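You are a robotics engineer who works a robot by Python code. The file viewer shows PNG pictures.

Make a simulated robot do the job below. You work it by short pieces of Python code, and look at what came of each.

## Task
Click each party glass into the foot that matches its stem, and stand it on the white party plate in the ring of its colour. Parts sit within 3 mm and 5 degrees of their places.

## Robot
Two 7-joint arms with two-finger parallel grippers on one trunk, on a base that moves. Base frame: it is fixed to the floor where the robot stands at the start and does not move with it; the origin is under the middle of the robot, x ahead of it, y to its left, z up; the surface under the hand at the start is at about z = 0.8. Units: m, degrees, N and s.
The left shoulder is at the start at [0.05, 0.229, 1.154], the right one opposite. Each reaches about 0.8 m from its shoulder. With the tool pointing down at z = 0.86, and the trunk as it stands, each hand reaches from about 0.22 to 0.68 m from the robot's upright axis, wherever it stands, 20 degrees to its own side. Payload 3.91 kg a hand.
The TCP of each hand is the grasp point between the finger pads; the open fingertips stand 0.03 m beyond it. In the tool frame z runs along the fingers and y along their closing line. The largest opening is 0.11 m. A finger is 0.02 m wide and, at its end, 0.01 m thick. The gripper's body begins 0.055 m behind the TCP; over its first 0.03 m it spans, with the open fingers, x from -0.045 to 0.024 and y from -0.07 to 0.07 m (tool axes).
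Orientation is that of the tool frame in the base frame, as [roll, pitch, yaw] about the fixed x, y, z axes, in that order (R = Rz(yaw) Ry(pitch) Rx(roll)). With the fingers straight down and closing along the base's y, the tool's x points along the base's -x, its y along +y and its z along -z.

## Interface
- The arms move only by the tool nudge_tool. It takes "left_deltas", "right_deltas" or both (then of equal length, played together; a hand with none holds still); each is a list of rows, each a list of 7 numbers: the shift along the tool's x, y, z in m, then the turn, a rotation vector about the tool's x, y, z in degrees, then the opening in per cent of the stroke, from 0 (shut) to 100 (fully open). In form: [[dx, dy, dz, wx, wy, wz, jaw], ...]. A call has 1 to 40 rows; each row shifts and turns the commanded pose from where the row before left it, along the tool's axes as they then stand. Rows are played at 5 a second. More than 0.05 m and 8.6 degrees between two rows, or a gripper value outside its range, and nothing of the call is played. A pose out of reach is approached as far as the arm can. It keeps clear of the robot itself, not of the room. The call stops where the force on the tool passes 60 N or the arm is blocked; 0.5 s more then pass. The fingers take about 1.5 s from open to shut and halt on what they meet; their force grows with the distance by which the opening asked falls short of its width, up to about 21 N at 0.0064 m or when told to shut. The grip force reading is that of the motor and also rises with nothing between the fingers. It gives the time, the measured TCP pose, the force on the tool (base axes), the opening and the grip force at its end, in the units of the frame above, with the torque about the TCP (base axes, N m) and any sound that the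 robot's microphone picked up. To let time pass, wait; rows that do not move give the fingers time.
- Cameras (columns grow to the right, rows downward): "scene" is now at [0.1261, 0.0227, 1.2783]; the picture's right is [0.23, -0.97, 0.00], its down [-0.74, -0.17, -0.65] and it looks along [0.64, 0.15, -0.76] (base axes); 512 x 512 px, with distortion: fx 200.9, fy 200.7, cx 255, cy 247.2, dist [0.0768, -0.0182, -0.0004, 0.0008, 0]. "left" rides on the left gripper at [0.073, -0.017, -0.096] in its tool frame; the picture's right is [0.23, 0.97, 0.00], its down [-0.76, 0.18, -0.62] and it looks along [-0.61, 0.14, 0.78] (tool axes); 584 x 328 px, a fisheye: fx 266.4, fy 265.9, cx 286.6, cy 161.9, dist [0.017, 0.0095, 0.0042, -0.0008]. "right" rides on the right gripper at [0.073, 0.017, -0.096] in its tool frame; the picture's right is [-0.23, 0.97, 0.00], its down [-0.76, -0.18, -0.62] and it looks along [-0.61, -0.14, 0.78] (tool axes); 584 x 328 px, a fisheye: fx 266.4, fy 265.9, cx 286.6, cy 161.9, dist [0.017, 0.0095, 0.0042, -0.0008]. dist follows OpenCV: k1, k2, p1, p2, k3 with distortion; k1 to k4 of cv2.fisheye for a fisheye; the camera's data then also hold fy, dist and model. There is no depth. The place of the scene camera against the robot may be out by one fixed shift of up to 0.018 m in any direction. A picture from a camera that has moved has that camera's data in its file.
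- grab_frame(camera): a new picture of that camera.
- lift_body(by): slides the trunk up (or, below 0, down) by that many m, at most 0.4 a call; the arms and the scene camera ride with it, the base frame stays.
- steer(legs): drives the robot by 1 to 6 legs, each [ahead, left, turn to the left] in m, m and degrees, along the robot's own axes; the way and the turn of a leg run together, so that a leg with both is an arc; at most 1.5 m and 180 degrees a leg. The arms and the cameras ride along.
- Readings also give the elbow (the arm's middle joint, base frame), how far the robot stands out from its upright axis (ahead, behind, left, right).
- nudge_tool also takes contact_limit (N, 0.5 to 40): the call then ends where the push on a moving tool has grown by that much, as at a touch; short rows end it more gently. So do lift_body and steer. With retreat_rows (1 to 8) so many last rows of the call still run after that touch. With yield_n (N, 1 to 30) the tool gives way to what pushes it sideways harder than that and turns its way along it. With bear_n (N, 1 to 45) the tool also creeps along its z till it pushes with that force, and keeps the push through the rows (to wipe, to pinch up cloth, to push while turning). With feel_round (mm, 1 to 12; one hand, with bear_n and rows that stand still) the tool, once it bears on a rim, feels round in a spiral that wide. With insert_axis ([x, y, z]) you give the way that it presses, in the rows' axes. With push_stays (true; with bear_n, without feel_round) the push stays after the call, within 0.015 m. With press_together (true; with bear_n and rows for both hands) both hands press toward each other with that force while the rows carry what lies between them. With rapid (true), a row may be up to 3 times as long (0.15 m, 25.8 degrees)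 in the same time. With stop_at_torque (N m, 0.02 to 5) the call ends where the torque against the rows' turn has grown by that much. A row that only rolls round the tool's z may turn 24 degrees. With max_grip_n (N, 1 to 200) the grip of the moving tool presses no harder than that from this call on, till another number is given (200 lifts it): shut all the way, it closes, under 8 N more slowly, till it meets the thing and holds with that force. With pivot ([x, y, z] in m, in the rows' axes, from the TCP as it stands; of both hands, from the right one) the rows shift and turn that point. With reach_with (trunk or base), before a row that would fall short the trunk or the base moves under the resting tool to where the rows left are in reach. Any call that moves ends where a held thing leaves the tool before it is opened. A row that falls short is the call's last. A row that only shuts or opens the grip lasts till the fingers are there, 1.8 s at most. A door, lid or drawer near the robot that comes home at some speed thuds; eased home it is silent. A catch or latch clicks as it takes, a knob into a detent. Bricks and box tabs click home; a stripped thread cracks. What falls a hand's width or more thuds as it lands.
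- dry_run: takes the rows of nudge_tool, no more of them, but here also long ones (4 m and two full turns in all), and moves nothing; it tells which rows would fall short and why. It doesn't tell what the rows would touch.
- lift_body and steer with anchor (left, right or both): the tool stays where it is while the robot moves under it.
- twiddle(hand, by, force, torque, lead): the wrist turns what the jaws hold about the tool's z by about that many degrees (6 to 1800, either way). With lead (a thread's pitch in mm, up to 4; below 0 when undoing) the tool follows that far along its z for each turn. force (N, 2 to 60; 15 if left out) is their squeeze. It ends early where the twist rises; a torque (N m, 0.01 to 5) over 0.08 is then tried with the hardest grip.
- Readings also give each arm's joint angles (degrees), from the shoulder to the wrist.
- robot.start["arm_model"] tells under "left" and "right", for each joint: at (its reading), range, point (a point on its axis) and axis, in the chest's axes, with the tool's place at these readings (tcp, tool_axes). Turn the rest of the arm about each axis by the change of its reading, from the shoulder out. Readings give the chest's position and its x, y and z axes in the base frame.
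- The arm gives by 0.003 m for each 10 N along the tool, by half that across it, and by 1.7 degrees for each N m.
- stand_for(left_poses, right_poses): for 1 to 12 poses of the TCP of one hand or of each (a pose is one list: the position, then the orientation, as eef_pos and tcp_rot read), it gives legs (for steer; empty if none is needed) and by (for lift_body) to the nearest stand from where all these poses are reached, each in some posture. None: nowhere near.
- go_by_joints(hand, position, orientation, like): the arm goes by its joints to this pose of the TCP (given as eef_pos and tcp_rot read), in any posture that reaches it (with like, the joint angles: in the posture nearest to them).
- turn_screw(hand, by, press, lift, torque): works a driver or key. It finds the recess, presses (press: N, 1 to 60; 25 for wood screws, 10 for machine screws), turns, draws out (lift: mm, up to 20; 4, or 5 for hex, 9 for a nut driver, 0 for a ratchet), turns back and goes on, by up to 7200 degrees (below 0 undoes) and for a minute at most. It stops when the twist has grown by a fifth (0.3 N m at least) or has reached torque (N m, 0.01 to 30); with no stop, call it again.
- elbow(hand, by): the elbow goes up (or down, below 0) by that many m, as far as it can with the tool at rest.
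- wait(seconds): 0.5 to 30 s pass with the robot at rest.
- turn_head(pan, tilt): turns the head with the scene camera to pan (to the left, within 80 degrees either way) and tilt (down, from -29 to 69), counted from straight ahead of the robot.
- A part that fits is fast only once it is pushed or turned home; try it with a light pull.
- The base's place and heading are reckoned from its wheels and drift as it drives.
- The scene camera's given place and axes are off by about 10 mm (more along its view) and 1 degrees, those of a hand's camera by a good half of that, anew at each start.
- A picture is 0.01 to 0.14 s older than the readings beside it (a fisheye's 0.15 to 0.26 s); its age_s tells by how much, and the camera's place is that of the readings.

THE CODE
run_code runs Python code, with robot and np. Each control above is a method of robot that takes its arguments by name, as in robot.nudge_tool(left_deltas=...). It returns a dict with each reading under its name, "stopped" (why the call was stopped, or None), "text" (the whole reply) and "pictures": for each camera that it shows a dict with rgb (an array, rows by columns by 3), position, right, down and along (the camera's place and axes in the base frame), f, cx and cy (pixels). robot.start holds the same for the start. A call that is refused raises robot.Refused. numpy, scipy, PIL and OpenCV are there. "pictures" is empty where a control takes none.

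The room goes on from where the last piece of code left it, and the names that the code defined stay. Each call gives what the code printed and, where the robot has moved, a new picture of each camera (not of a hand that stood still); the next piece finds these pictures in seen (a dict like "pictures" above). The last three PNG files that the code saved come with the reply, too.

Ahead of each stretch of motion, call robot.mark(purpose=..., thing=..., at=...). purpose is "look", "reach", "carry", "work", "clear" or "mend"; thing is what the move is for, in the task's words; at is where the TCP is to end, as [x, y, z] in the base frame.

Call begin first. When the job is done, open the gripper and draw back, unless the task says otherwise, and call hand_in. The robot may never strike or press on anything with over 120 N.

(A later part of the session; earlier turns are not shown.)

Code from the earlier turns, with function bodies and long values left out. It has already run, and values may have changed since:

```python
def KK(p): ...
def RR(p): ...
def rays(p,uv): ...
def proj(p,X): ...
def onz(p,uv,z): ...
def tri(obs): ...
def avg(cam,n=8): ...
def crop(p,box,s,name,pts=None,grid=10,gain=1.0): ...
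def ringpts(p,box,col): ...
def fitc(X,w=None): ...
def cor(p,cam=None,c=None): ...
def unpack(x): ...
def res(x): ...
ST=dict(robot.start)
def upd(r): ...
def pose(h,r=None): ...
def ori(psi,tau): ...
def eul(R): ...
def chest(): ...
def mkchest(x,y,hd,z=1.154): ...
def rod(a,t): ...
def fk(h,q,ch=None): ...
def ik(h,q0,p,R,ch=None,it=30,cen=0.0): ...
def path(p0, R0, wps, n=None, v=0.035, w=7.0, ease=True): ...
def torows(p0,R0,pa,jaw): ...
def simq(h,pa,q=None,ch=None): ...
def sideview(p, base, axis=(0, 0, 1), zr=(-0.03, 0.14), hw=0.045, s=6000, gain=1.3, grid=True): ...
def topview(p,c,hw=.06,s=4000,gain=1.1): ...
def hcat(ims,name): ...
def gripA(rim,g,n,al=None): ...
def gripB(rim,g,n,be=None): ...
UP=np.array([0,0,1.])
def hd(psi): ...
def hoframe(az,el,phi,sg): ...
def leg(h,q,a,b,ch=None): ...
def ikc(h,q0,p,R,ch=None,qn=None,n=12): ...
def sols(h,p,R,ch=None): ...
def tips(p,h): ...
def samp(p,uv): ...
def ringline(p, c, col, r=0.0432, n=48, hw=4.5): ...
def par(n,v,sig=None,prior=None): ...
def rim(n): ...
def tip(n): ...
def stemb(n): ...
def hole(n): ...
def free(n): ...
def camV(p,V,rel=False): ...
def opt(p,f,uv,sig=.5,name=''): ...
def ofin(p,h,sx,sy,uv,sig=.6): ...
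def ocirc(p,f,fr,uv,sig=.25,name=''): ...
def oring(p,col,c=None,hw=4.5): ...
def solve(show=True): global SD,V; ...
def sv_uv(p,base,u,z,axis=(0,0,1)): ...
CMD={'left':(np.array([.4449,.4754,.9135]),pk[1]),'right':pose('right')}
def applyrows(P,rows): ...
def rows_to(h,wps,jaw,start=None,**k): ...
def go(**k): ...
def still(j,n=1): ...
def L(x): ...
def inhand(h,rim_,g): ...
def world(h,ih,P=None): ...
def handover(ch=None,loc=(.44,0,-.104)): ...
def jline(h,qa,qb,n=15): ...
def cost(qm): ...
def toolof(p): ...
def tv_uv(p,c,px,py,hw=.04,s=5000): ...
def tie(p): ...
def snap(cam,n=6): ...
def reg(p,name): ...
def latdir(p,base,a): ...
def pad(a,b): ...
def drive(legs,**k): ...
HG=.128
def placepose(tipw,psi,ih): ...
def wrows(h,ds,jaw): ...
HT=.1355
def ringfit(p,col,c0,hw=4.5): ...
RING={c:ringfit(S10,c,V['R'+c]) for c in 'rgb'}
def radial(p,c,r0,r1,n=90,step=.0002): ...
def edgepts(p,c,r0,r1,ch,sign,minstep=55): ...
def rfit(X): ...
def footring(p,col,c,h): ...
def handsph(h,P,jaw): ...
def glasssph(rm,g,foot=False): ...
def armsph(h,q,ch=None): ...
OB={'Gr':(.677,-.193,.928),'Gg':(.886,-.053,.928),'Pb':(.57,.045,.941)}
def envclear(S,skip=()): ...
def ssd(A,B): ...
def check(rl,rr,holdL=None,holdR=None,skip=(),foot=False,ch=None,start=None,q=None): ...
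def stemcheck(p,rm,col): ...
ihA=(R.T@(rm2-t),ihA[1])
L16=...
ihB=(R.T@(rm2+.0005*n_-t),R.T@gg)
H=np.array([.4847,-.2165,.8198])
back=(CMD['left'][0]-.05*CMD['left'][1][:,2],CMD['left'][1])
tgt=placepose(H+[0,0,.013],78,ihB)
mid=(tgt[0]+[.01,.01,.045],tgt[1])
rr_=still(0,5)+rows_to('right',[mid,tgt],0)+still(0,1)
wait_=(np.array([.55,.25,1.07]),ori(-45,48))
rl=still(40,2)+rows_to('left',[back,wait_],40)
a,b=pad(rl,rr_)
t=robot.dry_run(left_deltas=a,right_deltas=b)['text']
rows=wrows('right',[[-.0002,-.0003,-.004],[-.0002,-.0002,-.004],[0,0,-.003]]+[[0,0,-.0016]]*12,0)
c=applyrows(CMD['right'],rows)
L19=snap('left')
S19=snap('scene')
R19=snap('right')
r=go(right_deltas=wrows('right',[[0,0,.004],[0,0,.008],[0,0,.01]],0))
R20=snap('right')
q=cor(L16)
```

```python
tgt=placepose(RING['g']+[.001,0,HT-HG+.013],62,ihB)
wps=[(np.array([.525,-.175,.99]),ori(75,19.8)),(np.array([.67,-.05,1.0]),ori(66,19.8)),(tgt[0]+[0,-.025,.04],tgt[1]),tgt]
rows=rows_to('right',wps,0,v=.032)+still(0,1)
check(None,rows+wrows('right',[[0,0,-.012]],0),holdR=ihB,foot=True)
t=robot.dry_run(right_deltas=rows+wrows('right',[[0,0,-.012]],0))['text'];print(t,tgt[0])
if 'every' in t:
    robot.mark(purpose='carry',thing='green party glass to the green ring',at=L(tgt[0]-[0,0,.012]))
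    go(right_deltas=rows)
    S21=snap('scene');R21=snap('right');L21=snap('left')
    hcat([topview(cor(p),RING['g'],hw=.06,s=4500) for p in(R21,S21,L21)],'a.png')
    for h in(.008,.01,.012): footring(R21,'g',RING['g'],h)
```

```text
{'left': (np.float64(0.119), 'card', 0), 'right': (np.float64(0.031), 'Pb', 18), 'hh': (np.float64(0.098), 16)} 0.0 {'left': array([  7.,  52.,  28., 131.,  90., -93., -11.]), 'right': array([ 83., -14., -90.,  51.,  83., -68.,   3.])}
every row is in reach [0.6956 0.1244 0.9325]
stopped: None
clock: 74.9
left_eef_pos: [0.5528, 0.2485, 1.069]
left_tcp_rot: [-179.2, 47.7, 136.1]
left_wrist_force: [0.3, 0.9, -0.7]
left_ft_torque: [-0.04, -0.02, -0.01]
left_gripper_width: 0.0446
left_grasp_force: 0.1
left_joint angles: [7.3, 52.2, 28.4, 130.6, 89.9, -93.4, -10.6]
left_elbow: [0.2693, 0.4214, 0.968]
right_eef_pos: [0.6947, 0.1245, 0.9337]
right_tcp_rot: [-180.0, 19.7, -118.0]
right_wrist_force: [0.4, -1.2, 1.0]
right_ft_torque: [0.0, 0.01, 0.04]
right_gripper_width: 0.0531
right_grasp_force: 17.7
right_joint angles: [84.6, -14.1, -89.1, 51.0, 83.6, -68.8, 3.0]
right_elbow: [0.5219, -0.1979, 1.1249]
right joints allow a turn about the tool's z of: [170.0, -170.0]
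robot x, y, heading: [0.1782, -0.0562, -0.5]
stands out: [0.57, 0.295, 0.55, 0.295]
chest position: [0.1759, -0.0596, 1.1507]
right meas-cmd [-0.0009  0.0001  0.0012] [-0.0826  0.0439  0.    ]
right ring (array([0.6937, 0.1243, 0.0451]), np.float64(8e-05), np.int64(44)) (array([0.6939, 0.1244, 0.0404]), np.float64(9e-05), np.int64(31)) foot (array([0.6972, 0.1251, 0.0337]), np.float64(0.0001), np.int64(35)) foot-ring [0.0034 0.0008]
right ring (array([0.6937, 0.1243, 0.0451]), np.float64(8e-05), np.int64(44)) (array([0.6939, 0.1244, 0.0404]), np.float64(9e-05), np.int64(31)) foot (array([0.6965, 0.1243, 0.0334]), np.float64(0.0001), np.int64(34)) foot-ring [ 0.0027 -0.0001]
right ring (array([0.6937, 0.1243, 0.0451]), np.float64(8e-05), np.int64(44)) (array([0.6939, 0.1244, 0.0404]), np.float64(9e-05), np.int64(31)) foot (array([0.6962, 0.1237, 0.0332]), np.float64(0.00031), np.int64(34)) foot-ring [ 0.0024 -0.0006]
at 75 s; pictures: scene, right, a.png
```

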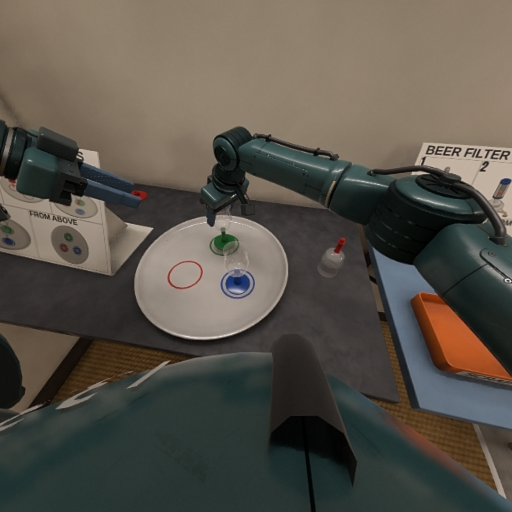

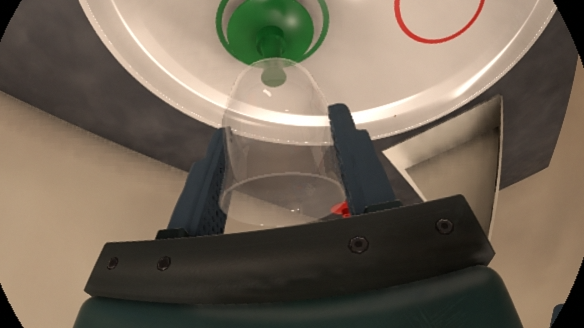

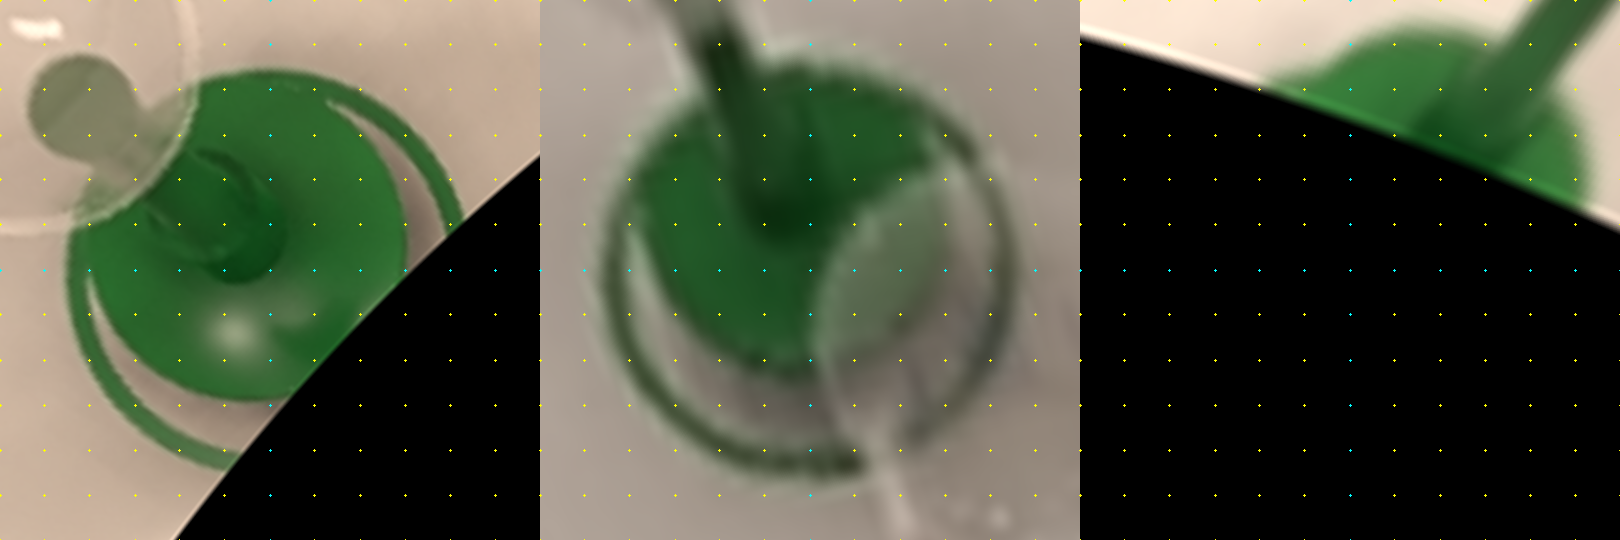

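```python
def gapoff(p,col,c):
    ch={'r':1,'g':0,'b':0}[col];o=cor(p)['position']
    ro=rfit(edgepts(p,c,.040,.052,ch,1))[0]; Rc_=o+(np.r_[ro[:2],c[2]]-o)*.0461/ro[2]
    zf=p['tool']['right'][0][2]-.1163+.001;cf=np.r_[world('right',ihB,p['tool']['right'])[0][:2],zf]
    f=rfit(edgepts(p,cf,.028,.0375,ch,1))[0]; Fc=o+(np.r_[f[:2],zf]-o)*.0333/f[2]-[0,0,.001]
    print(ro,f,Rc_,Fc); return Rc_-Fc
d=gapoff(R21,'g',RING['g']);print(d)
if np.abs(d[:2]).max()<.005 and -.02<d[2]<-.008:
    robot.mark(purpose='carry',thing='green party glass to the green ring',at=L(CMD['right'][0]+d))
    a=(d+[0,0,.003])/3
    r=go(right_deltas=wrows('right',[a,a,a]+[[0,0,-.0014]]*4,0),contact_limit=4)
    S22=snap('scene');R22=snap('right')
    print(gapoff(R22,'g',RING['g']));footring(R22,'g',RING['g']-[0,0,.004],0)
    hcat([topview(cor(R22),RING['g']-[0,0,.004],hw=.06,s=6000),topview(cor(S22),RING['g'],hw=.06,s=6000)],'a.png')
```

```text
[0.6937 0.1243 0.0451] [0.6963 0.1238 0.0333] [0.6952 0.126  0.8011] [0.6964 0.1239 0.8168]
[-0.0012  0.0021 -0.0157]
stopped: stopped in row 5 (right hand): the force on the tool changed by as much as was asked; the commanded pose now lies on the row's line, as far along as the tool got
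clock: 76.3
left_eef_pos: [0.5526, 0.2483, 1.0688]
left_tcp_rot: [-179.2, 47.7, 136.1]
left_wrist_force: [0.4, 1.0, -0.1]
left_ft_torque: [0.01, -0.02, 0.02]
left_gripper_width: 0.0446
left_grasp_force: 0.1
left_joint angles: [7.3, 52.2, 28.4, 130.7, 89.9, -93.4, -10.6]
left_elbow: [0.2693, 0.4214, 0.968]
right_eef_pos: [0.6936, 0.1264, 0.9232]
right_tcp_rot: [180.0, 19.7, -117.9]
right_wrist_force: [-0.3, -1.1, -0.2]
right_ft_torque: [0.03, -0.01, -0.04]
right_gripper_width: 0.0531
right_grasp_force: 17.4
right_joint angles: [83.4, -14.6, -89.4, 50.1, 82.8, -67.9, 2.7]
right_elbow: [0.5197, -0.1906, 1.1149]
right joints allow a turn about the tool's z of: [170.0, -170.0]
robot x, y, heading: [0.1782, -0.0562, -0.5]
stands out: [0.569, 0.295, 0.55, 0.295]
chest position: [0.1758, -0.0597, 1.1507]
stopped in row 5 (right hand): the force on the tool changed by as much as was asked; the commanded pose now lies on the row's line, as far along as the tool got
right meas-cmd [-0.0008 -0.0001  0.009 ] [-0.0826  0.0438  0.1   ]
[0.6943 0.124  0.0461] [0.6947 0.1254 0.0332] [0.6943 0.124  0.8054] [0.6948 0.1256 0.8056]
[-0.0005 -0.0016 -0.0002]
right ring (array([0.6958, 0.1257, 0.0471]), np.float64(9e-05), np.int64(43)) (array([0.6958, 0.1258, 0.0422]), np.float64(7e-05), np.int64(47)) foot (array([0.6964, 0.1274, 0.034 ]), np.float64(0.00012), np.int64(46)) foot-ring [0.0006 0.0017]
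at 76 s; pictures: scene, right, a.png
```

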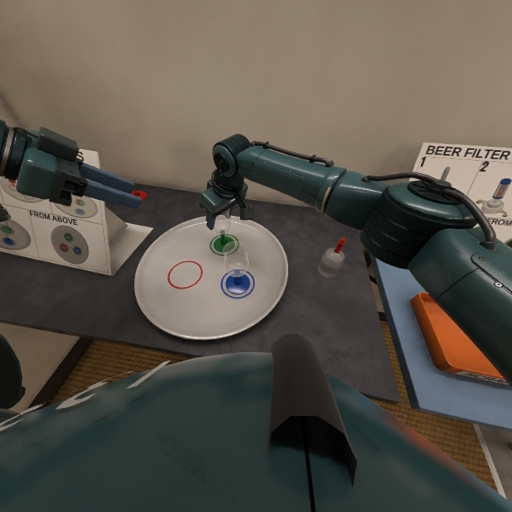

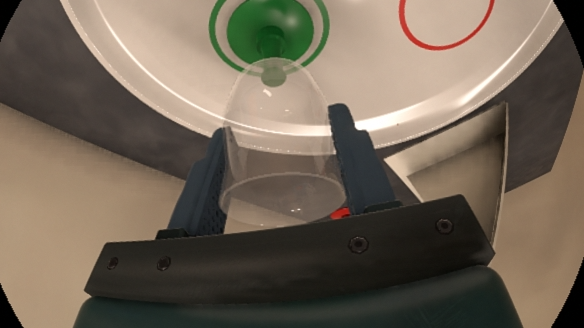

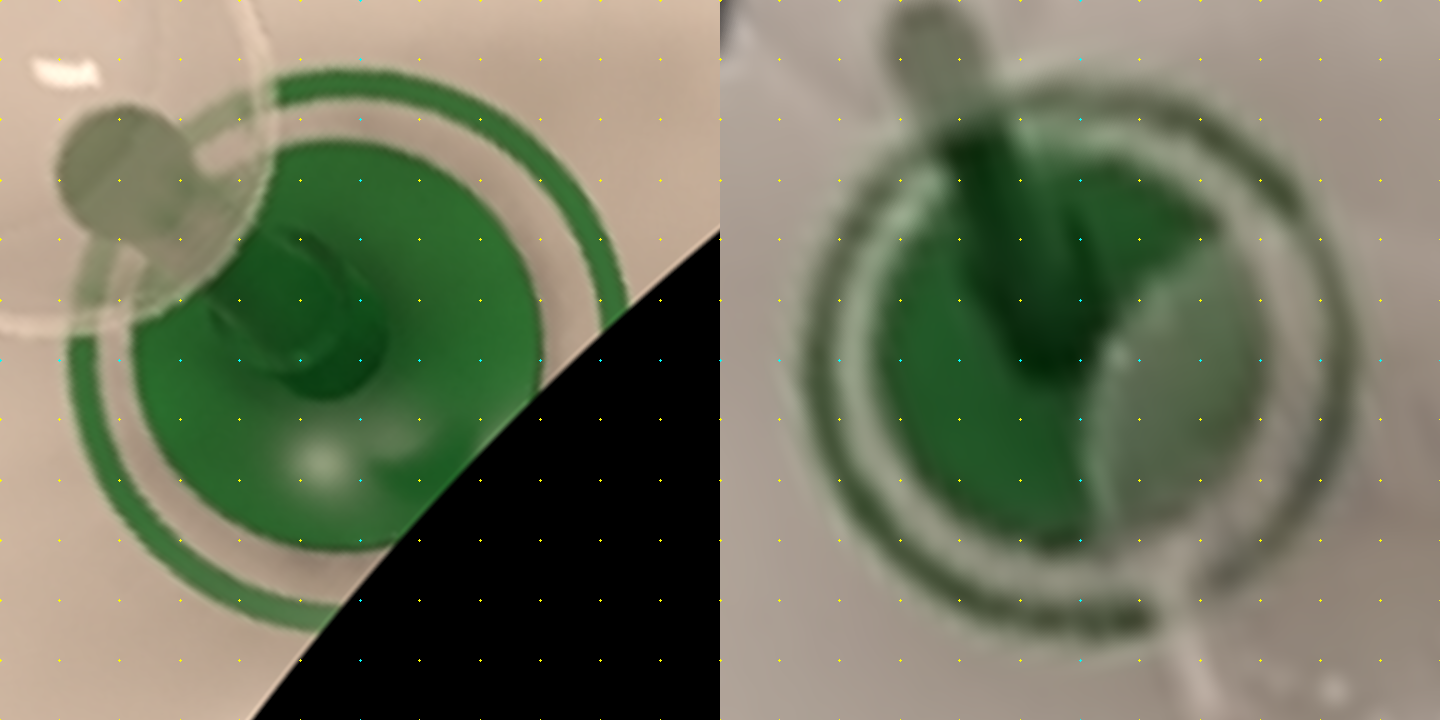

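```python
r=go(right_deltas=wrows('right',[[-.0004,-.0015,.0001]],0)+still(0,2))
S23=snap('scene');R23=snap('right')
footring(R23,'g',RING['g'],0)
hcat([topview(cor(R23),RING['g'],hw=.06,s=6000),topview(cor(S23),RING['g'],hw=.06,s=6000)],'a.png')
```

```text
stopped: None
clock: 77.0
left_eef_pos: [0.5527, 0.2484, 1.0689]
left_tcp_rot: [-179.2, 47.7, 136.1]
left_wrist_force: [0.5, 0.6, -0.1]
left_mean force: [0.01, 0.0, -0.21]
left_ft_torque: [0.04, -0.01, 0.03]
left_gripper_width: 0.0446
left_grasp_force: 0.0
left_joint angles: [7.3, 52.2, 28.4, 130.7, 89.9, -93.4, -10.6]
left_elbow: [0.2693, 0.4214, 0.968]
right_eef_pos: [0.6946, 0.1255, 0.9236]
right_tcp_rot: [179.9, 19.7, -118.0]
right_wrist_force: [-0.2, -0.6, 0.5]
right_mean force: [-0.39, -0.32, 0.02]
right_ft_torque: [0.02, -0.03, -0.03]
right_gripper_width: 0.0531
right_grasp_force: 18.2
right_joint angles: [83.4, -14.3, -89.4, 50.8, 82.7, -67.9, 3.1]
right_elbow: [0.5209, -0.192, 1.1157]
right joints allow a turn about the tool's z of: [170.0, -170.0]
robot x, y, heading: [0.1782, -0.0562, -0.5]
stands out: [0.569, 0.295, 0.55, 0.295]
chest position: [0.1758, -0.0596, 1.1507]
right meas-cmd [0.0014 0.0006 0.0003] [ 0.0441  0.0832 -0.0663]
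right ring (array([0.6956, 0.1252, 0.0463]), np.float64(8e-05), np.int64(43)) (array([0.6957, 0.1253, 0.0414]), np.float64(7e-05), np.int64(48)) foot (array([0.6956, 0.1257, 0.0335]), np.float64(0.00013), np.int64(53)) foot-ring [-0.0001  0.0005]
at 77 s; pictures: scene, a.png
```

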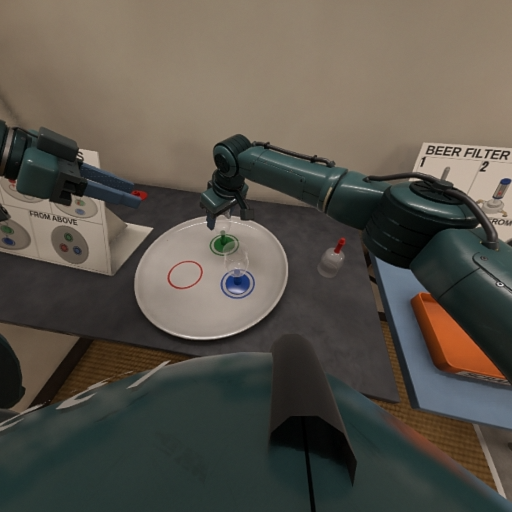

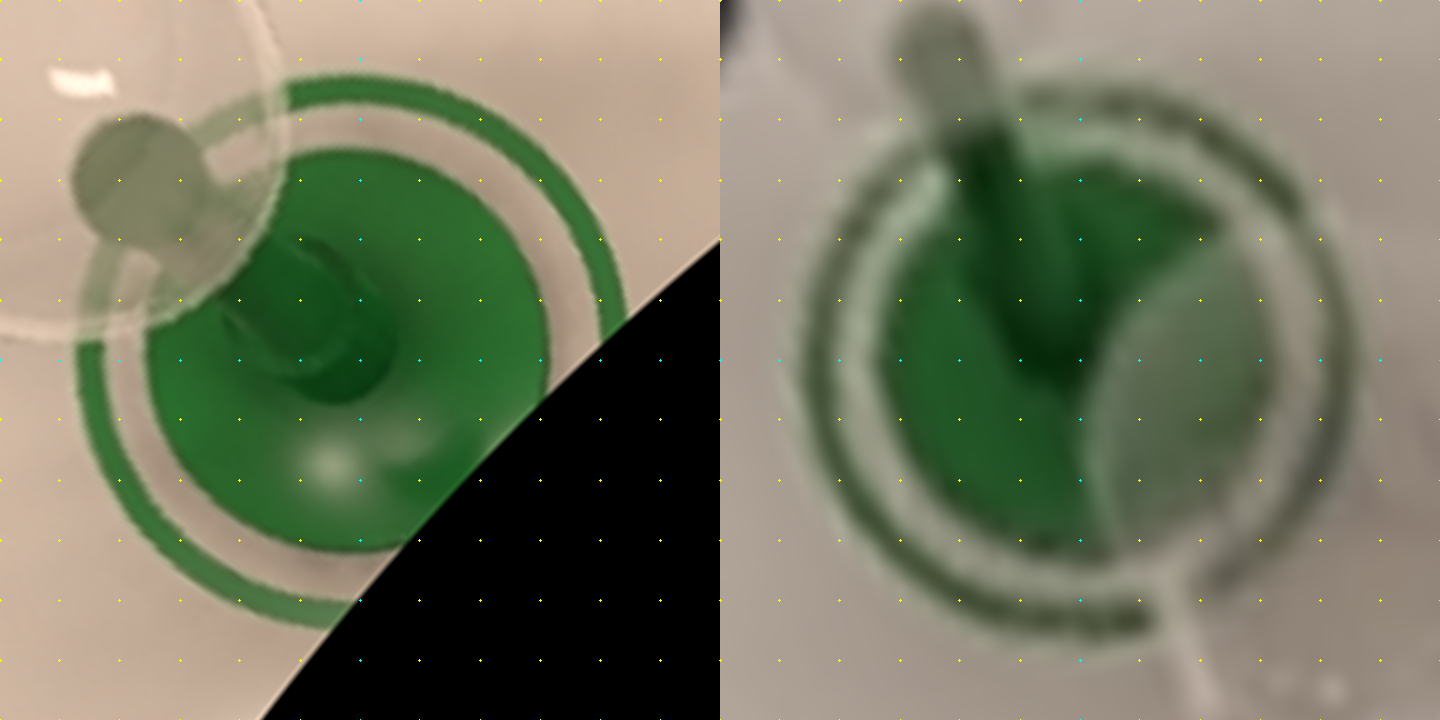

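```python
OB['Pg']=(.695,.124,.941)
def simred(dz,psiA,hloc,wR):
    cp,cR=chest();ch=(cp+[0,0,dz],cR)
    P={'left':(CMD['left'][0]+[0,0,dz],CMD['left'][1]),'right':(CMD['right'][0]+[0,0,max(dz,.08)],CMD['right'][1])}
    A,B,g,nB=handover(ch,loc=hloc);Bpre=(B[0]-.075*B[1][:,2],B[1])
    Bw=(Bpre[0]+wR,Bpre[1])
    pk=gripA(np.array([.677,-.193,.8]),UP,hd(psiA));pre=(pk[0]-.06*pk[1][:,2],pk[1]);w1=(pre[0]-.06*hd(psiA)+[0,0,.07],pk[1])
    rr_=rows_to('right',[Bw],80,start=P['right']);rl=still(40,6)+rows_to('left',[w1,pre,pk],40,start=P['left']);rl,rr_=pad(rl,rr_)
    P,q=check(rl,rr_,skip=('Gr',),ch=ch,start=P);print('  elbow',fk('left',q['left'],ch)[2][3])
    up=(pk[0]+[-.005,.004,.05],pk[1]);rl=rows_to('left',[up,A],0,start=pk);rr_=still(80,len(rl)-8)+rows_to('right',[Bpre],80,start=Bw,n=8)
    P,q=check(rl,rr_,holdL=ihA,skip=('Gr',),ch=ch,start=P,q=q);print('  elbow',fk('left',q['left'],ch)[2][3])
    return P,q,ch
for dz,hz in((0,-.09),(.09,-.15)):
  for psiA in(-40,-55):
    print(dz,psiA);simred(dz,psiA,(.445,-.06,hz),np.array([0,-.13,0]))
# stands for the red foot
Hr=np.array([.852,.514,.8198])
for bx,by,hdg,cz,psi in[(.22,.2,40,1.15,30),(.22,.2,40,1.24,30),(.22,.25,40,1.24,30),(.22,.3,30,1.24,30),(.22,.25,50,1.24,35),(.22,.2,55,1.24,35),(.2,.25,45,1.24,35),(.2,.35,35,1.24,25)]:
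    ch=mkchest(bx,by,hdg,cz);T=placepose(Hr-[0,0,.012],psi,ihB)
    q,e=ik('right',[100,20,-97,60,90,-75,30],*T,ch,it=80)
    T2=placepose(RING['r']+[0,0,.008],80,ihB);q2,e2=ik('right',q,*T2,ch,it=80)
    print((bx,by,hdg,cz,psi),q.round(),round(e,4),envclear(armsph('right',q,ch)),envclear(handsph('right',T,50)),q2.round(),round(e2,4))
```

```text
0 -40
{'left': (np.float64(0.014), 'Pb', 23), 'right': (np.float64(0.037), 'Pg', 0), 'hh': (np.float64(0.103), 0)} 0.0001 {'left': array([ 51.,   5., -66.,  95.,  26., -71.,  35.]), 'right': array([ 71.,  83., -56., 109., 134., -64.,  27.])}
  elbow [0.4745 0.1749 0.9633]
{'left': (np.float64(0.021), 'Pb', 0), 'right': (np.float64(0.252), 'Pb', 26), 'hh': (np.float64(0.023), 26)} 0.0001 {'left': array([ 23.,  -7.,  -3., 109.,  72., -93., 133.]), 'right': array([ 76.,  67., -60., 120., 114., -53.,  54.])}
  elbow [0.3675 0.13   0.8765]
0 -55
{'left': (np.float64(0.009), 'Pb', 22), 'right': (np.float64(0.037), 'Pg', 0), 'hh': (np.float64(0.103), 0)} 0.0001 {'left': array([ 48.,   6., -59.,  92.,  38., -67.,  12.]), 'right': array([ 71.,  83., -56., 109., 134., -64.,  27.])}
  elbow [0.4661 0.1822 0.953 ]
{'left': (np.float64(0.015), 'Pb', 0), 'right': (np.float64(0.252), 'Pb', 27), 'hh': (np.float64(0.023), 27)} 0.0 {'left': array([ 24.,  -5.,  -4., 109.,  73., -91., 134.]), 'right': array([ 76.,  67., -60., 120., 114., -53.,  54.])}
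  elbow [0.3685 0.1392 0.8759]
0.09 -40
{'left': (np.float64(0.048), 'Pb', 23), 'right': (np.float64(0.046), 'Pg', 0), 'hh': (np.float64(0.104), 0)} 0.0001 {'left': array([ 40.,   3., -65.,  86.,  17., -60.,  30.]), 'right': array([ 65.,  85., -62., 111., 135., -56.,  18.])}
  elbow [0.4328 0.1682 1.0082]
{'left': (np.float64(0.054), 'Pb', 0), 'right': (np.float64(0.267), 'Pb', 26), 'hh': (np.float64(0.023), 26)} 0.0001 {'left': array([ 17.,  -9.,  -1., 105.,  70., -93., 122.]), 'right': array([ 71.,  69., -66., 122., 111., -45.,  48.])}
  elbow [0.3356 0.1192 0.9541]
0.09 -55
{'left': (np.float64(0.041), 'Pb', 23), 'right': (np.float64(0.046), 'Pg', 0), 'hh': (np.float64(0.104), 0)} 0.0001 {'left': array([ 38.,   4., -57.,  84.,  32., -57.,   4.]), 'right': array([ 65.,  85., -62., 111., 135., -56.,  18.])}
  elbow [0.4269 0.1734 1.0031]
{'left': (np.float64(0.048), 'Pb', 0), 'right': (np.float64(0.267), 'Pb', 27), 'hh': (np.float64(0.023), 27)} 0.0 {'left': array([ 17.,  -8.,  -2., 105.,  71., -92., 122.]), 'right': array([ 71.,  69., -66., 122., 111., -45.,  48.])}
  elbow [0.336  0.1246 0.9533]
(0.22, 0.2, 40, 1.15, 30) [  89.   14. -102.   44.   84.  -66.   44.] 0.0 (np.float64(0.038), 'card') (np.float64(0.027), 'wall') [  5.  82. -20. 144.  68. -72.  23.] 0.0624
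(0.22, 0.2, 40, 1.24, 30) [  79.    9. -103.   33.   83.  -57.   40.] 0.0001 (np.float64(0.042), 'card') (np.float64(0.027), 'wall') [  69.   80. -111.  144.   39.  -55.   39.] 0.0134
(0.22, 0.25, 40, 1.24, 30) [  82.   22. -106.   54.   79.  -57.   49.] 0.0 (np.float64(0.057), 'card') (np.float64(0.027), 'wall') [ 50.  94. -97. 144.  39. -46.  28.] 0.0292
(0.22, 0.3, 30, 1.24, 30) [  81.   14. -105.   51.   80.  -56.   43.] 0.0 (np.float64(0.048), 'card') (np.float64(0.027), 'wall') [  85.   92. -128.  144.   50.  -47.   12.] 0.0026
(0.22, 0.25, 50, 1.24, 35) [  84.   41. -108.   70.   76.  -55.   53.] 0.0 (np.float64(0.075), 'card') (np.float64(0.024), 'wall') [  85.  117. -137.  144.   39.  -44.   15.] 0.052
(0.22, 0.2, 55, 1.24, 35) [  83.   40. -107.   64.   78.  -55.   53.] 0.0 (np.float64(0.075), 'card') (np.float64(0.024), 'wall') [ 40. 102. -98. 144.  22. -41.  50.] 0.0612
(0.2, 0.25, 45, 1.24, 35) [  82.   31. -105.   57.   80.  -55.   43.] 0.0 (np.float64(0.059), 'card') (np.float64(0.024), 'wall') [  63.  102. -112.  144.   41.  -42.   24.] 0.0226
(0.2, 0.35, 35, 1.24, 25) [  83.   31. -107.   65.   76.  -56.   52.] 0.0 (np.float64(0.054), 'card') (np.float64(0.031), 'wall') [  80.  114. -123.  142.   62.  -43.  -13.] 0.0
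at 77 s; pictures: none, as the robot has not moved
```

```python
def lift(by):
    z0=ST['chest position'][2];r=upd(robot.lift_body(by=by));print(r['stopped'],r['text'])
    for h in CMD: CMD[h]=pose(h)
robot.mark(purpose='clear',thing='green party glass',at=L(CMD['right'][0]+[0,0,.1]))
r=upd(robot.nudge_tool(right_deltas=still(80,1)));print(r['stopped'],r['right_gripper_width'])
lift(.10)
S24=snap('scene');R24=snap('right');L24=snap('left')
hcat([topview(cor(S24),RING[c],hw=.06,s=5000) for c in 'gb']+[sideview(cor(S24),[.677,-.193,.8004],s=3500),sideview(cor(L24),[.677,-.193,.8004],s=3500)],'a.png')
for hy in(-.06,-.02): simred(0,-40,(.445,hy,-.16),np.array([0,-.13-(hy+.06),0]))
```

```text
None 0.0883
None clock: 79.8
left_eef_pos: [0.553, 0.2474, 1.1688]
left_tcp_rot: [-179.2, 47.7, 136.1]
left_wrist_force: [-0.9, -0.5, -0.2]
left_ft_torque: [0.01, 0.01, 0.03]
left_gripper_width: 0.0446
left_grasp_force: 0.0
left_joint angles: [7.2, 52.2, 28.4, 130.7, 89.9, -93.2, -10.7]
left_elbow: [0.2649, 0.4226, 1.0707]
right_eef_pos: [0.6935, 0.1254, 1.022]
right_tcp_rot: [179.9, 19.7, -118.0]
right_wrist_force: [-0.1, -0.7, 0.1]
right_ft_torque: [0.0, 0.01, -0.02]
right_gripper_width: 0.0883
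right_grasp_force: 0.0
right_joint angles: [83.3, -14.2, -89.5, 50.9, 82.6, -67.9, 3.1]
right_elbow: [0.5196, -0.1958, 1.2137]
trunk travel left (down, up): [-0.47, 0.033]
robot x, y, heading: [0.1782, -0.0562, -0.5]
stands out: [0.574, 0.295, 0.55, 0.295]
chest position: [0.176, -0.0597, 1.2503]
chest axes: [[1.0, -0.0047, -0.0002], [0.0047, 1.0, -0.0001], [0.0002, 0.0001, 1.0]]
head pan, tilt: [13.2, 49.2]
{'left': (np.float64(0.052), 'Pb', 23), 'right': (np.float64(0.13), 'Pg', 0), 'hh': (np.float64(0.098), 0)} 0.0001 {'left': array([ 39.,   3., -64.,  85.,  16., -59.,  29.]), 'right': array([ 62.,  84., -60., 111., 135., -55.,  17.])}
  elbow [0.4279 0.1664 1.0133]
{'left': (np.float64(0.057), 'Pb', 0), 'right': (np.float64(0.267), 'Pb', 26), 'hh': (np.float64(0.023), 26)} 0.0001 {'left': array([ 16.,  -9.,  -0., 104.,  70., -93., 120.]), 'right': array([ 68.,  69., -65., 122., 110., -45.,  47.])}
  elbow [0.3314 0.118  0.9622]
{'left': (np.float64(0.052), 'Pb', 23), 'right': (np.float64(0.13), 'Pg', 0), 'hh': (np.float64(0.098), 0)} 0.0001 {'left': array([ 39.,   3., -64.,  85.,  16., -59.,  29.]), 'right': array([ 62.,  84., -60., 111., 135., -55.,  17.])}
  elbow [0.4279 0.1664 1.0133]
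{'left': (np.float64(0.057), 'Pb', 0), 'right': (np.float64(0.235), 'Pb', 26), 'hh': (np.float64(0.023), 26)} 0.0001 {'left': array([ 17.,  -6.,   4., 105.,  74., -97., 120.]), 'right': array([ 71.,  63., -68., 123., 101., -43.,  58.])}
  elbow [0.3338 0.1363 0.9604]
at 80 s; pictures: scene, right, left, a.png
```

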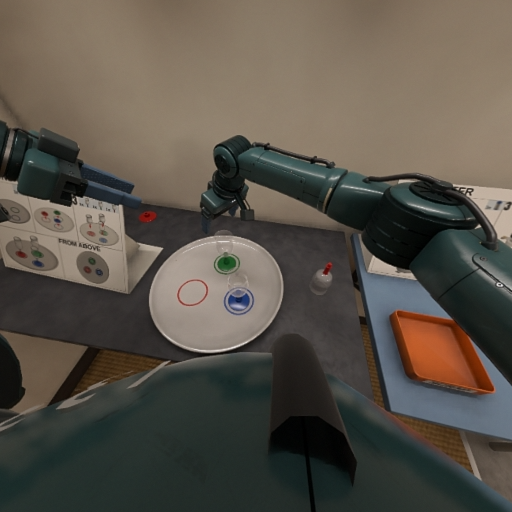

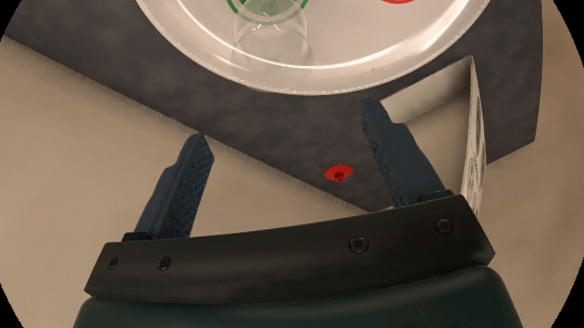

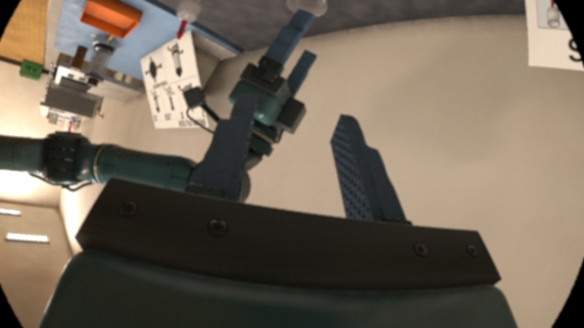

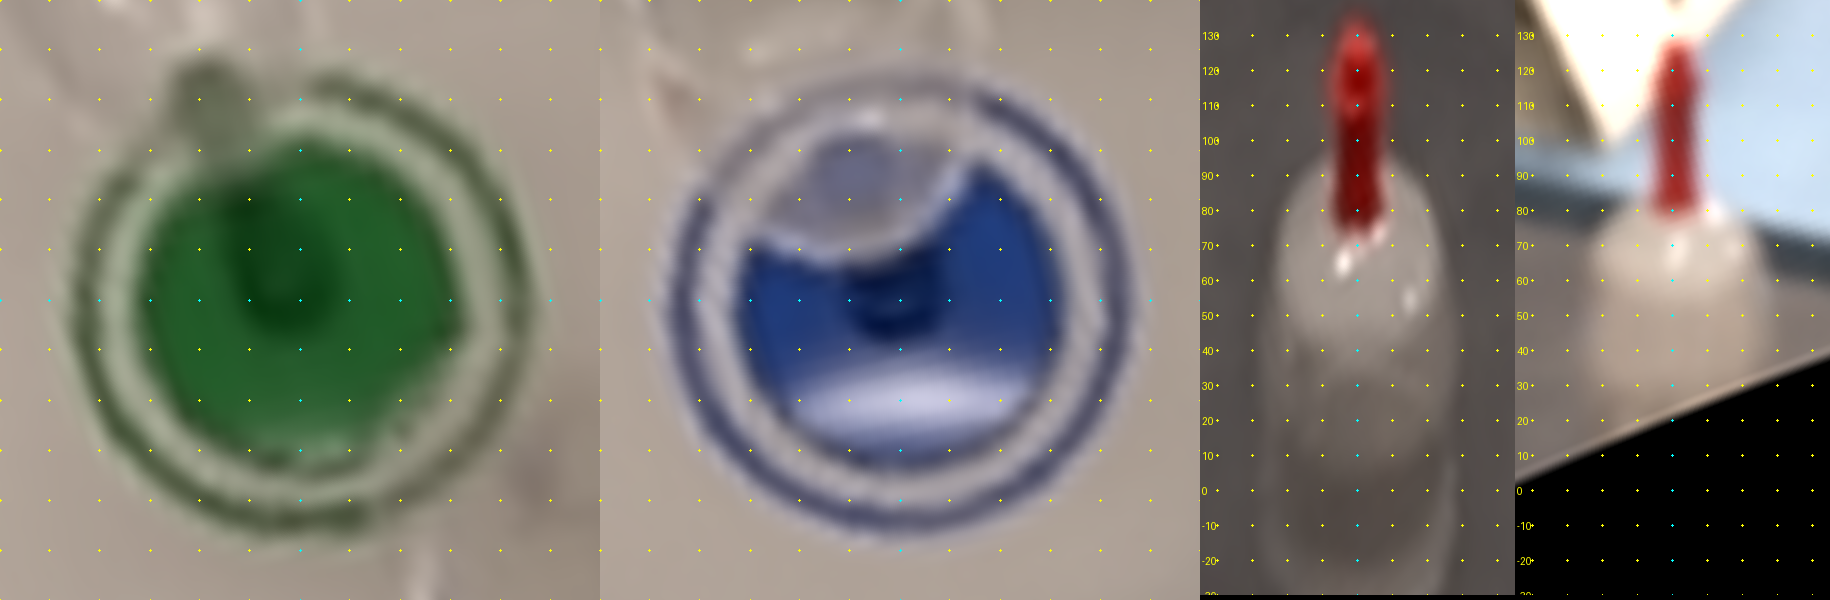

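```python
A,B,g,nB=handover(loc=(.45,-.04,-.155));Bpre=(B[0]-.075*B[1][:,2],B[1]);Bw=(Bpre[0]+[0,-.12,0],Bpre[1])
rimr=np.array([.6772,-.193,.8002])
pk=gripA(rimr,UP,hd(-40));pre=(pk[0]-.06*pk[1][:,2],pk[1]);w1=(pre[0]-.06*hd(-40)+[0,0,.07],pk[1])
rr_=rows_to('right',[Bw],80);rl=still(40,7)+rows_to('left',[w1,pre],40)+still(40,1);rl,rr_=pad(rl,rr_)
check(rl,rr_,skip=('Gr',));check(rl,rr_)
t=robot.dry_run(left_deltas=rl,right_deltas=rr_)['text'];print(t)
```

```text
{'left': (np.float64(0.079), 'Pb', 22), 'right': (np.float64(0.054), 'Pg', 0), 'hh': (np.float64(0.099), 0)} 0.0001 {'left': array([ 38.,   9., -63., 101.,  17., -69.,  31.]), 'right': array([ 65.,  81., -62., 113., 130., -53.,  24.])}
{'left': (np.float64(0.011), 'Gr', 22), 'right': (np.float64(0.054), 'Pg', 0), 'hh': (np.float64(0.099), 0)} 0.0001 {'left': array([ 38.,   9., -63., 101.,  17., -69.,  31.]), 'right': array([ 65.,  81., -62., 113., 130., -53.,  24.])}
every row is in reach
at 80 s; pictures: scene
```

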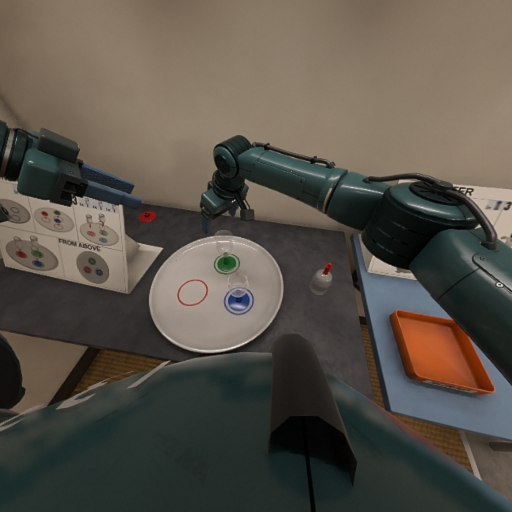

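```python
robot.mark(purpose='reach',thing='red party glass',at=L(pk[0]))
go(left_deltas=rl,right_deltas=rr_)
L25=snap('left');S25=snap('scene');R25=snap('right')
hcat([sideview(cor(p),rimr) for p in(L25,S25,R25)],'a.png')
```

```text
stopped: None
clock: 84.7
left_eef_pos: [0.6348, -0.1586, 0.9564]
left_tcp_rot: [179.9, 45.2, 140.1]
left_wrist_force: [-0.5, -0.2, 1.2]
left_ft_torque: [-0.03, 0.0, 0.02]
left_gripper_width: 0.0446
left_grasp_force: 0.0
left_joint angles: [35.9, 7.6, -61.1, 100.8, 15.3, -69.6, 29.1]
left_elbow: [0.4153, 0.1889, 1.0046]
right_eef_pos: [0.6055, -0.3021, 1.1497]
right_tcp_rot: [123.2, 11.2, 168.0]
right_wrist_force: [-0.1, -0.2, -0.2]
right_ft_torque: [0.02, 0.0, 0.0]
right_gripper_width: 0.0883
right_grasp_force: 0.1
right_joint angles: [64.5, 81.2, -61.6, 113.7, 130.2, -52.4, 23.8]
right_elbow: [0.2859, -0.591, 1.2293]
left joints allow a turn about the tool's z of: [310.0, -60.0]
right joints allow a turn about the tool's z of: [150.0, -200.0]
robot x, y, heading: [0.1782, -0.0562, -0.5]
stands out: [0.501, 0.295, 0.313, 0.596]
chest position: [0.1758, -0.0598, 1.2502]
left meas-cmd [-0.0007 -0.0006 -0.0002] [-0.0743 -0.1986  0.1708]
right meas-cmd [-0.0014  0.0022 -0.002 ] [ 0.1671  0.0702 -0.1008]
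at 85 s; pictures: scene, right, left, a.png
```

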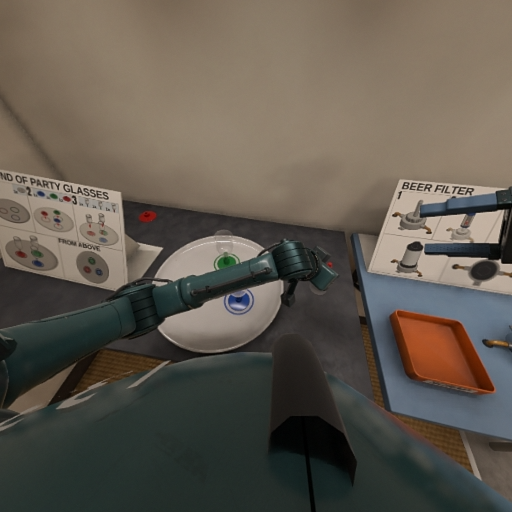

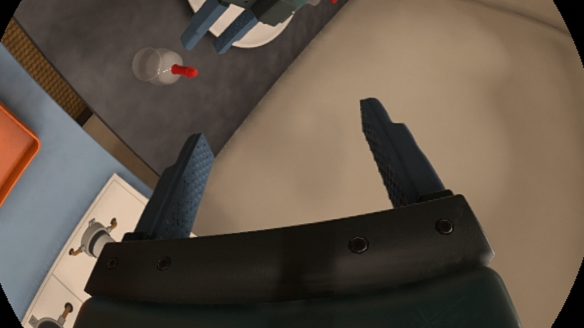

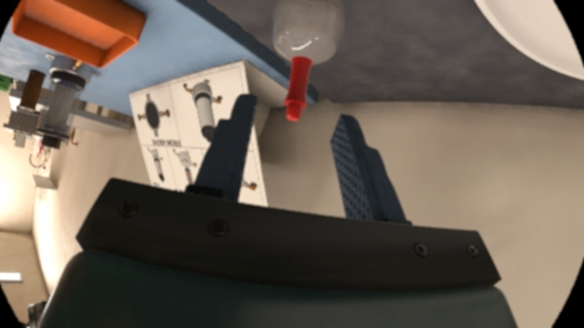

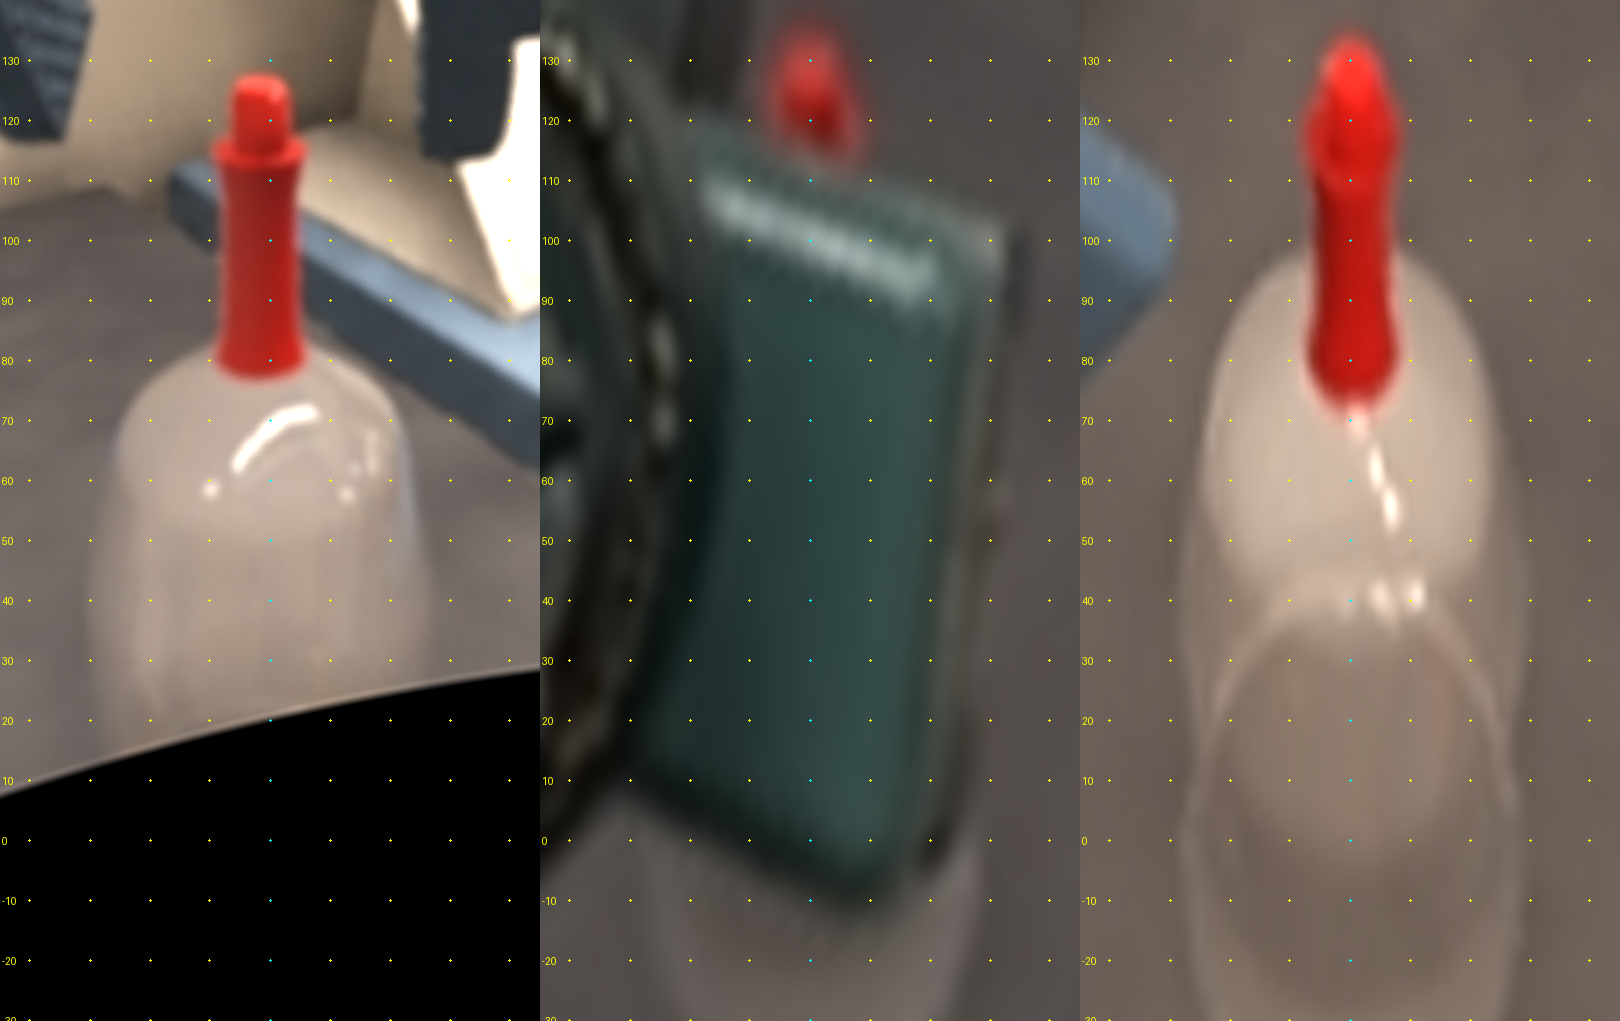

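```python
rimr2=rimr-.0012*latdir(cor(L25),rimr,UP)-[0,0,.0012]
pk=gripA(rimr2,UP,hd(-40))
rows=rows_to('left',[pk],40,v=.02)
go(left_deltas=rows)
L26=snap('left')
o=stemcheck(L26,rimr2,'r');ih=inhand('left',rimr2,UP);print(o,ih)
if abs(ih[0][1]-o[0])<.003:
    go(left_deltas=still(0,2))
L27=snap('left');S27=snap('scene');R27=snap('right')
hcat([sideview(cor(p),rimr2) for p in(L26,L27,R27)],'a.png')
```

```text
stopped: None
clock: 86.3
left_eef_pos: [0.6675, -0.1835, 0.9132]
left_tcp_rot: [179.9, 45.1, 139.9]
left_wrist_force: [-0.1, 0.4, -0.7]
left_ft_torque: [-0.01, -0.05, -0.02]
left_gripper_width: 0.0446
left_grasp_force: 0.1
left_joint angles: [36.9, 2.3, -62.0, 85.3, 14.6, -59.5, 26.9]
left_elbow: [0.4186, 0.1664, 1.0062]
right_eef_pos: [0.6054, -0.3021, 1.1497]
right_tcp_rot: [123.2, 11.2, 168.0]
right_wrist_force: [0.0, -0.2, 0.6]
right_ft_torque: [-0.04, 0.02, 0.01]
right_gripper_width: 0.0883
right_grasp_force: 0.0
right_joint angles: [64.5, 81.2, -61.6, 113.7, 130.2, -52.4, 23.8]
right_elbow: [0.2859, -0.591, 1.2293]
left joints allow a turn about the tool's z of: [300.0, -50.0]
robot x, y, heading: [0.1782, -0.0562, -0.5]
stands out: [0.535, 0.295, 0.295, 0.596]
chest position: [0.1758, -0.0598, 1.2502]
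left meas-cmd [-0.0011  0.0008  0.0002] [-0.0103 -0.122  -0.0292]
(np.float64(-0.0007409170794056563), np.int64(6259)) (array([0.0714, 0.    , 0.0901]), array([-0.7083,  0.0012, -0.7059]))
stopped: None
clock: 87.5
left_eef_pos: [0.6674, -0.1836, 0.9135]
left_tcp_rot: [179.9, 45.1, 139.9]
left_wrist_force: [-0.2, -0.7, 1.3]
left_mean force: [-0.05, 0.14, -0.01]
left_ft_torque: [-0.01, 0.02, -0.02]
left_gripper_width: 0.0126
left_grasp_force: 21.0
left_joint angles: [36.9, 2.3, -62.0, 85.4, 14.6, -59.5, 26.9]
left_elbow: [0.4186, 0.1664, 1.0062]
right_eef_pos: [0.6054, -0.3021, 1.1497]
right_tcp_rot: [123.2, 11.2, 168.0]
right_wrist_force: [-0.3, 0.1, 0.2]
right_mean force: [-0.13, 0.07, 0.13]
right_ft_torque: [-0.02, 0.01, -0.01]
right_gripper_width: 0.0883
right_grasp_force: 0.0
right_joint angles: [64.5, 81.2, -61.6, 113.7, 130.2, -52.4, 23.7]
right_elbow: [0.2859, -0.591, 1.2293]
left joints allow a turn about the tool's z of: [300.0, -50.0]
robot x, y, heading: [0.1782, -0.0562, -0.5]
stands out: [0.524, 0.295, 0.295, 0.596]
chest position: [0.1758, -0.0598, 1.2502]
left meas-cmd [-0.0012  0.0007  0.0005] [-0.0103 -0.122  -0.0292]
at 88 s; pictures: scene, left, a.png
```

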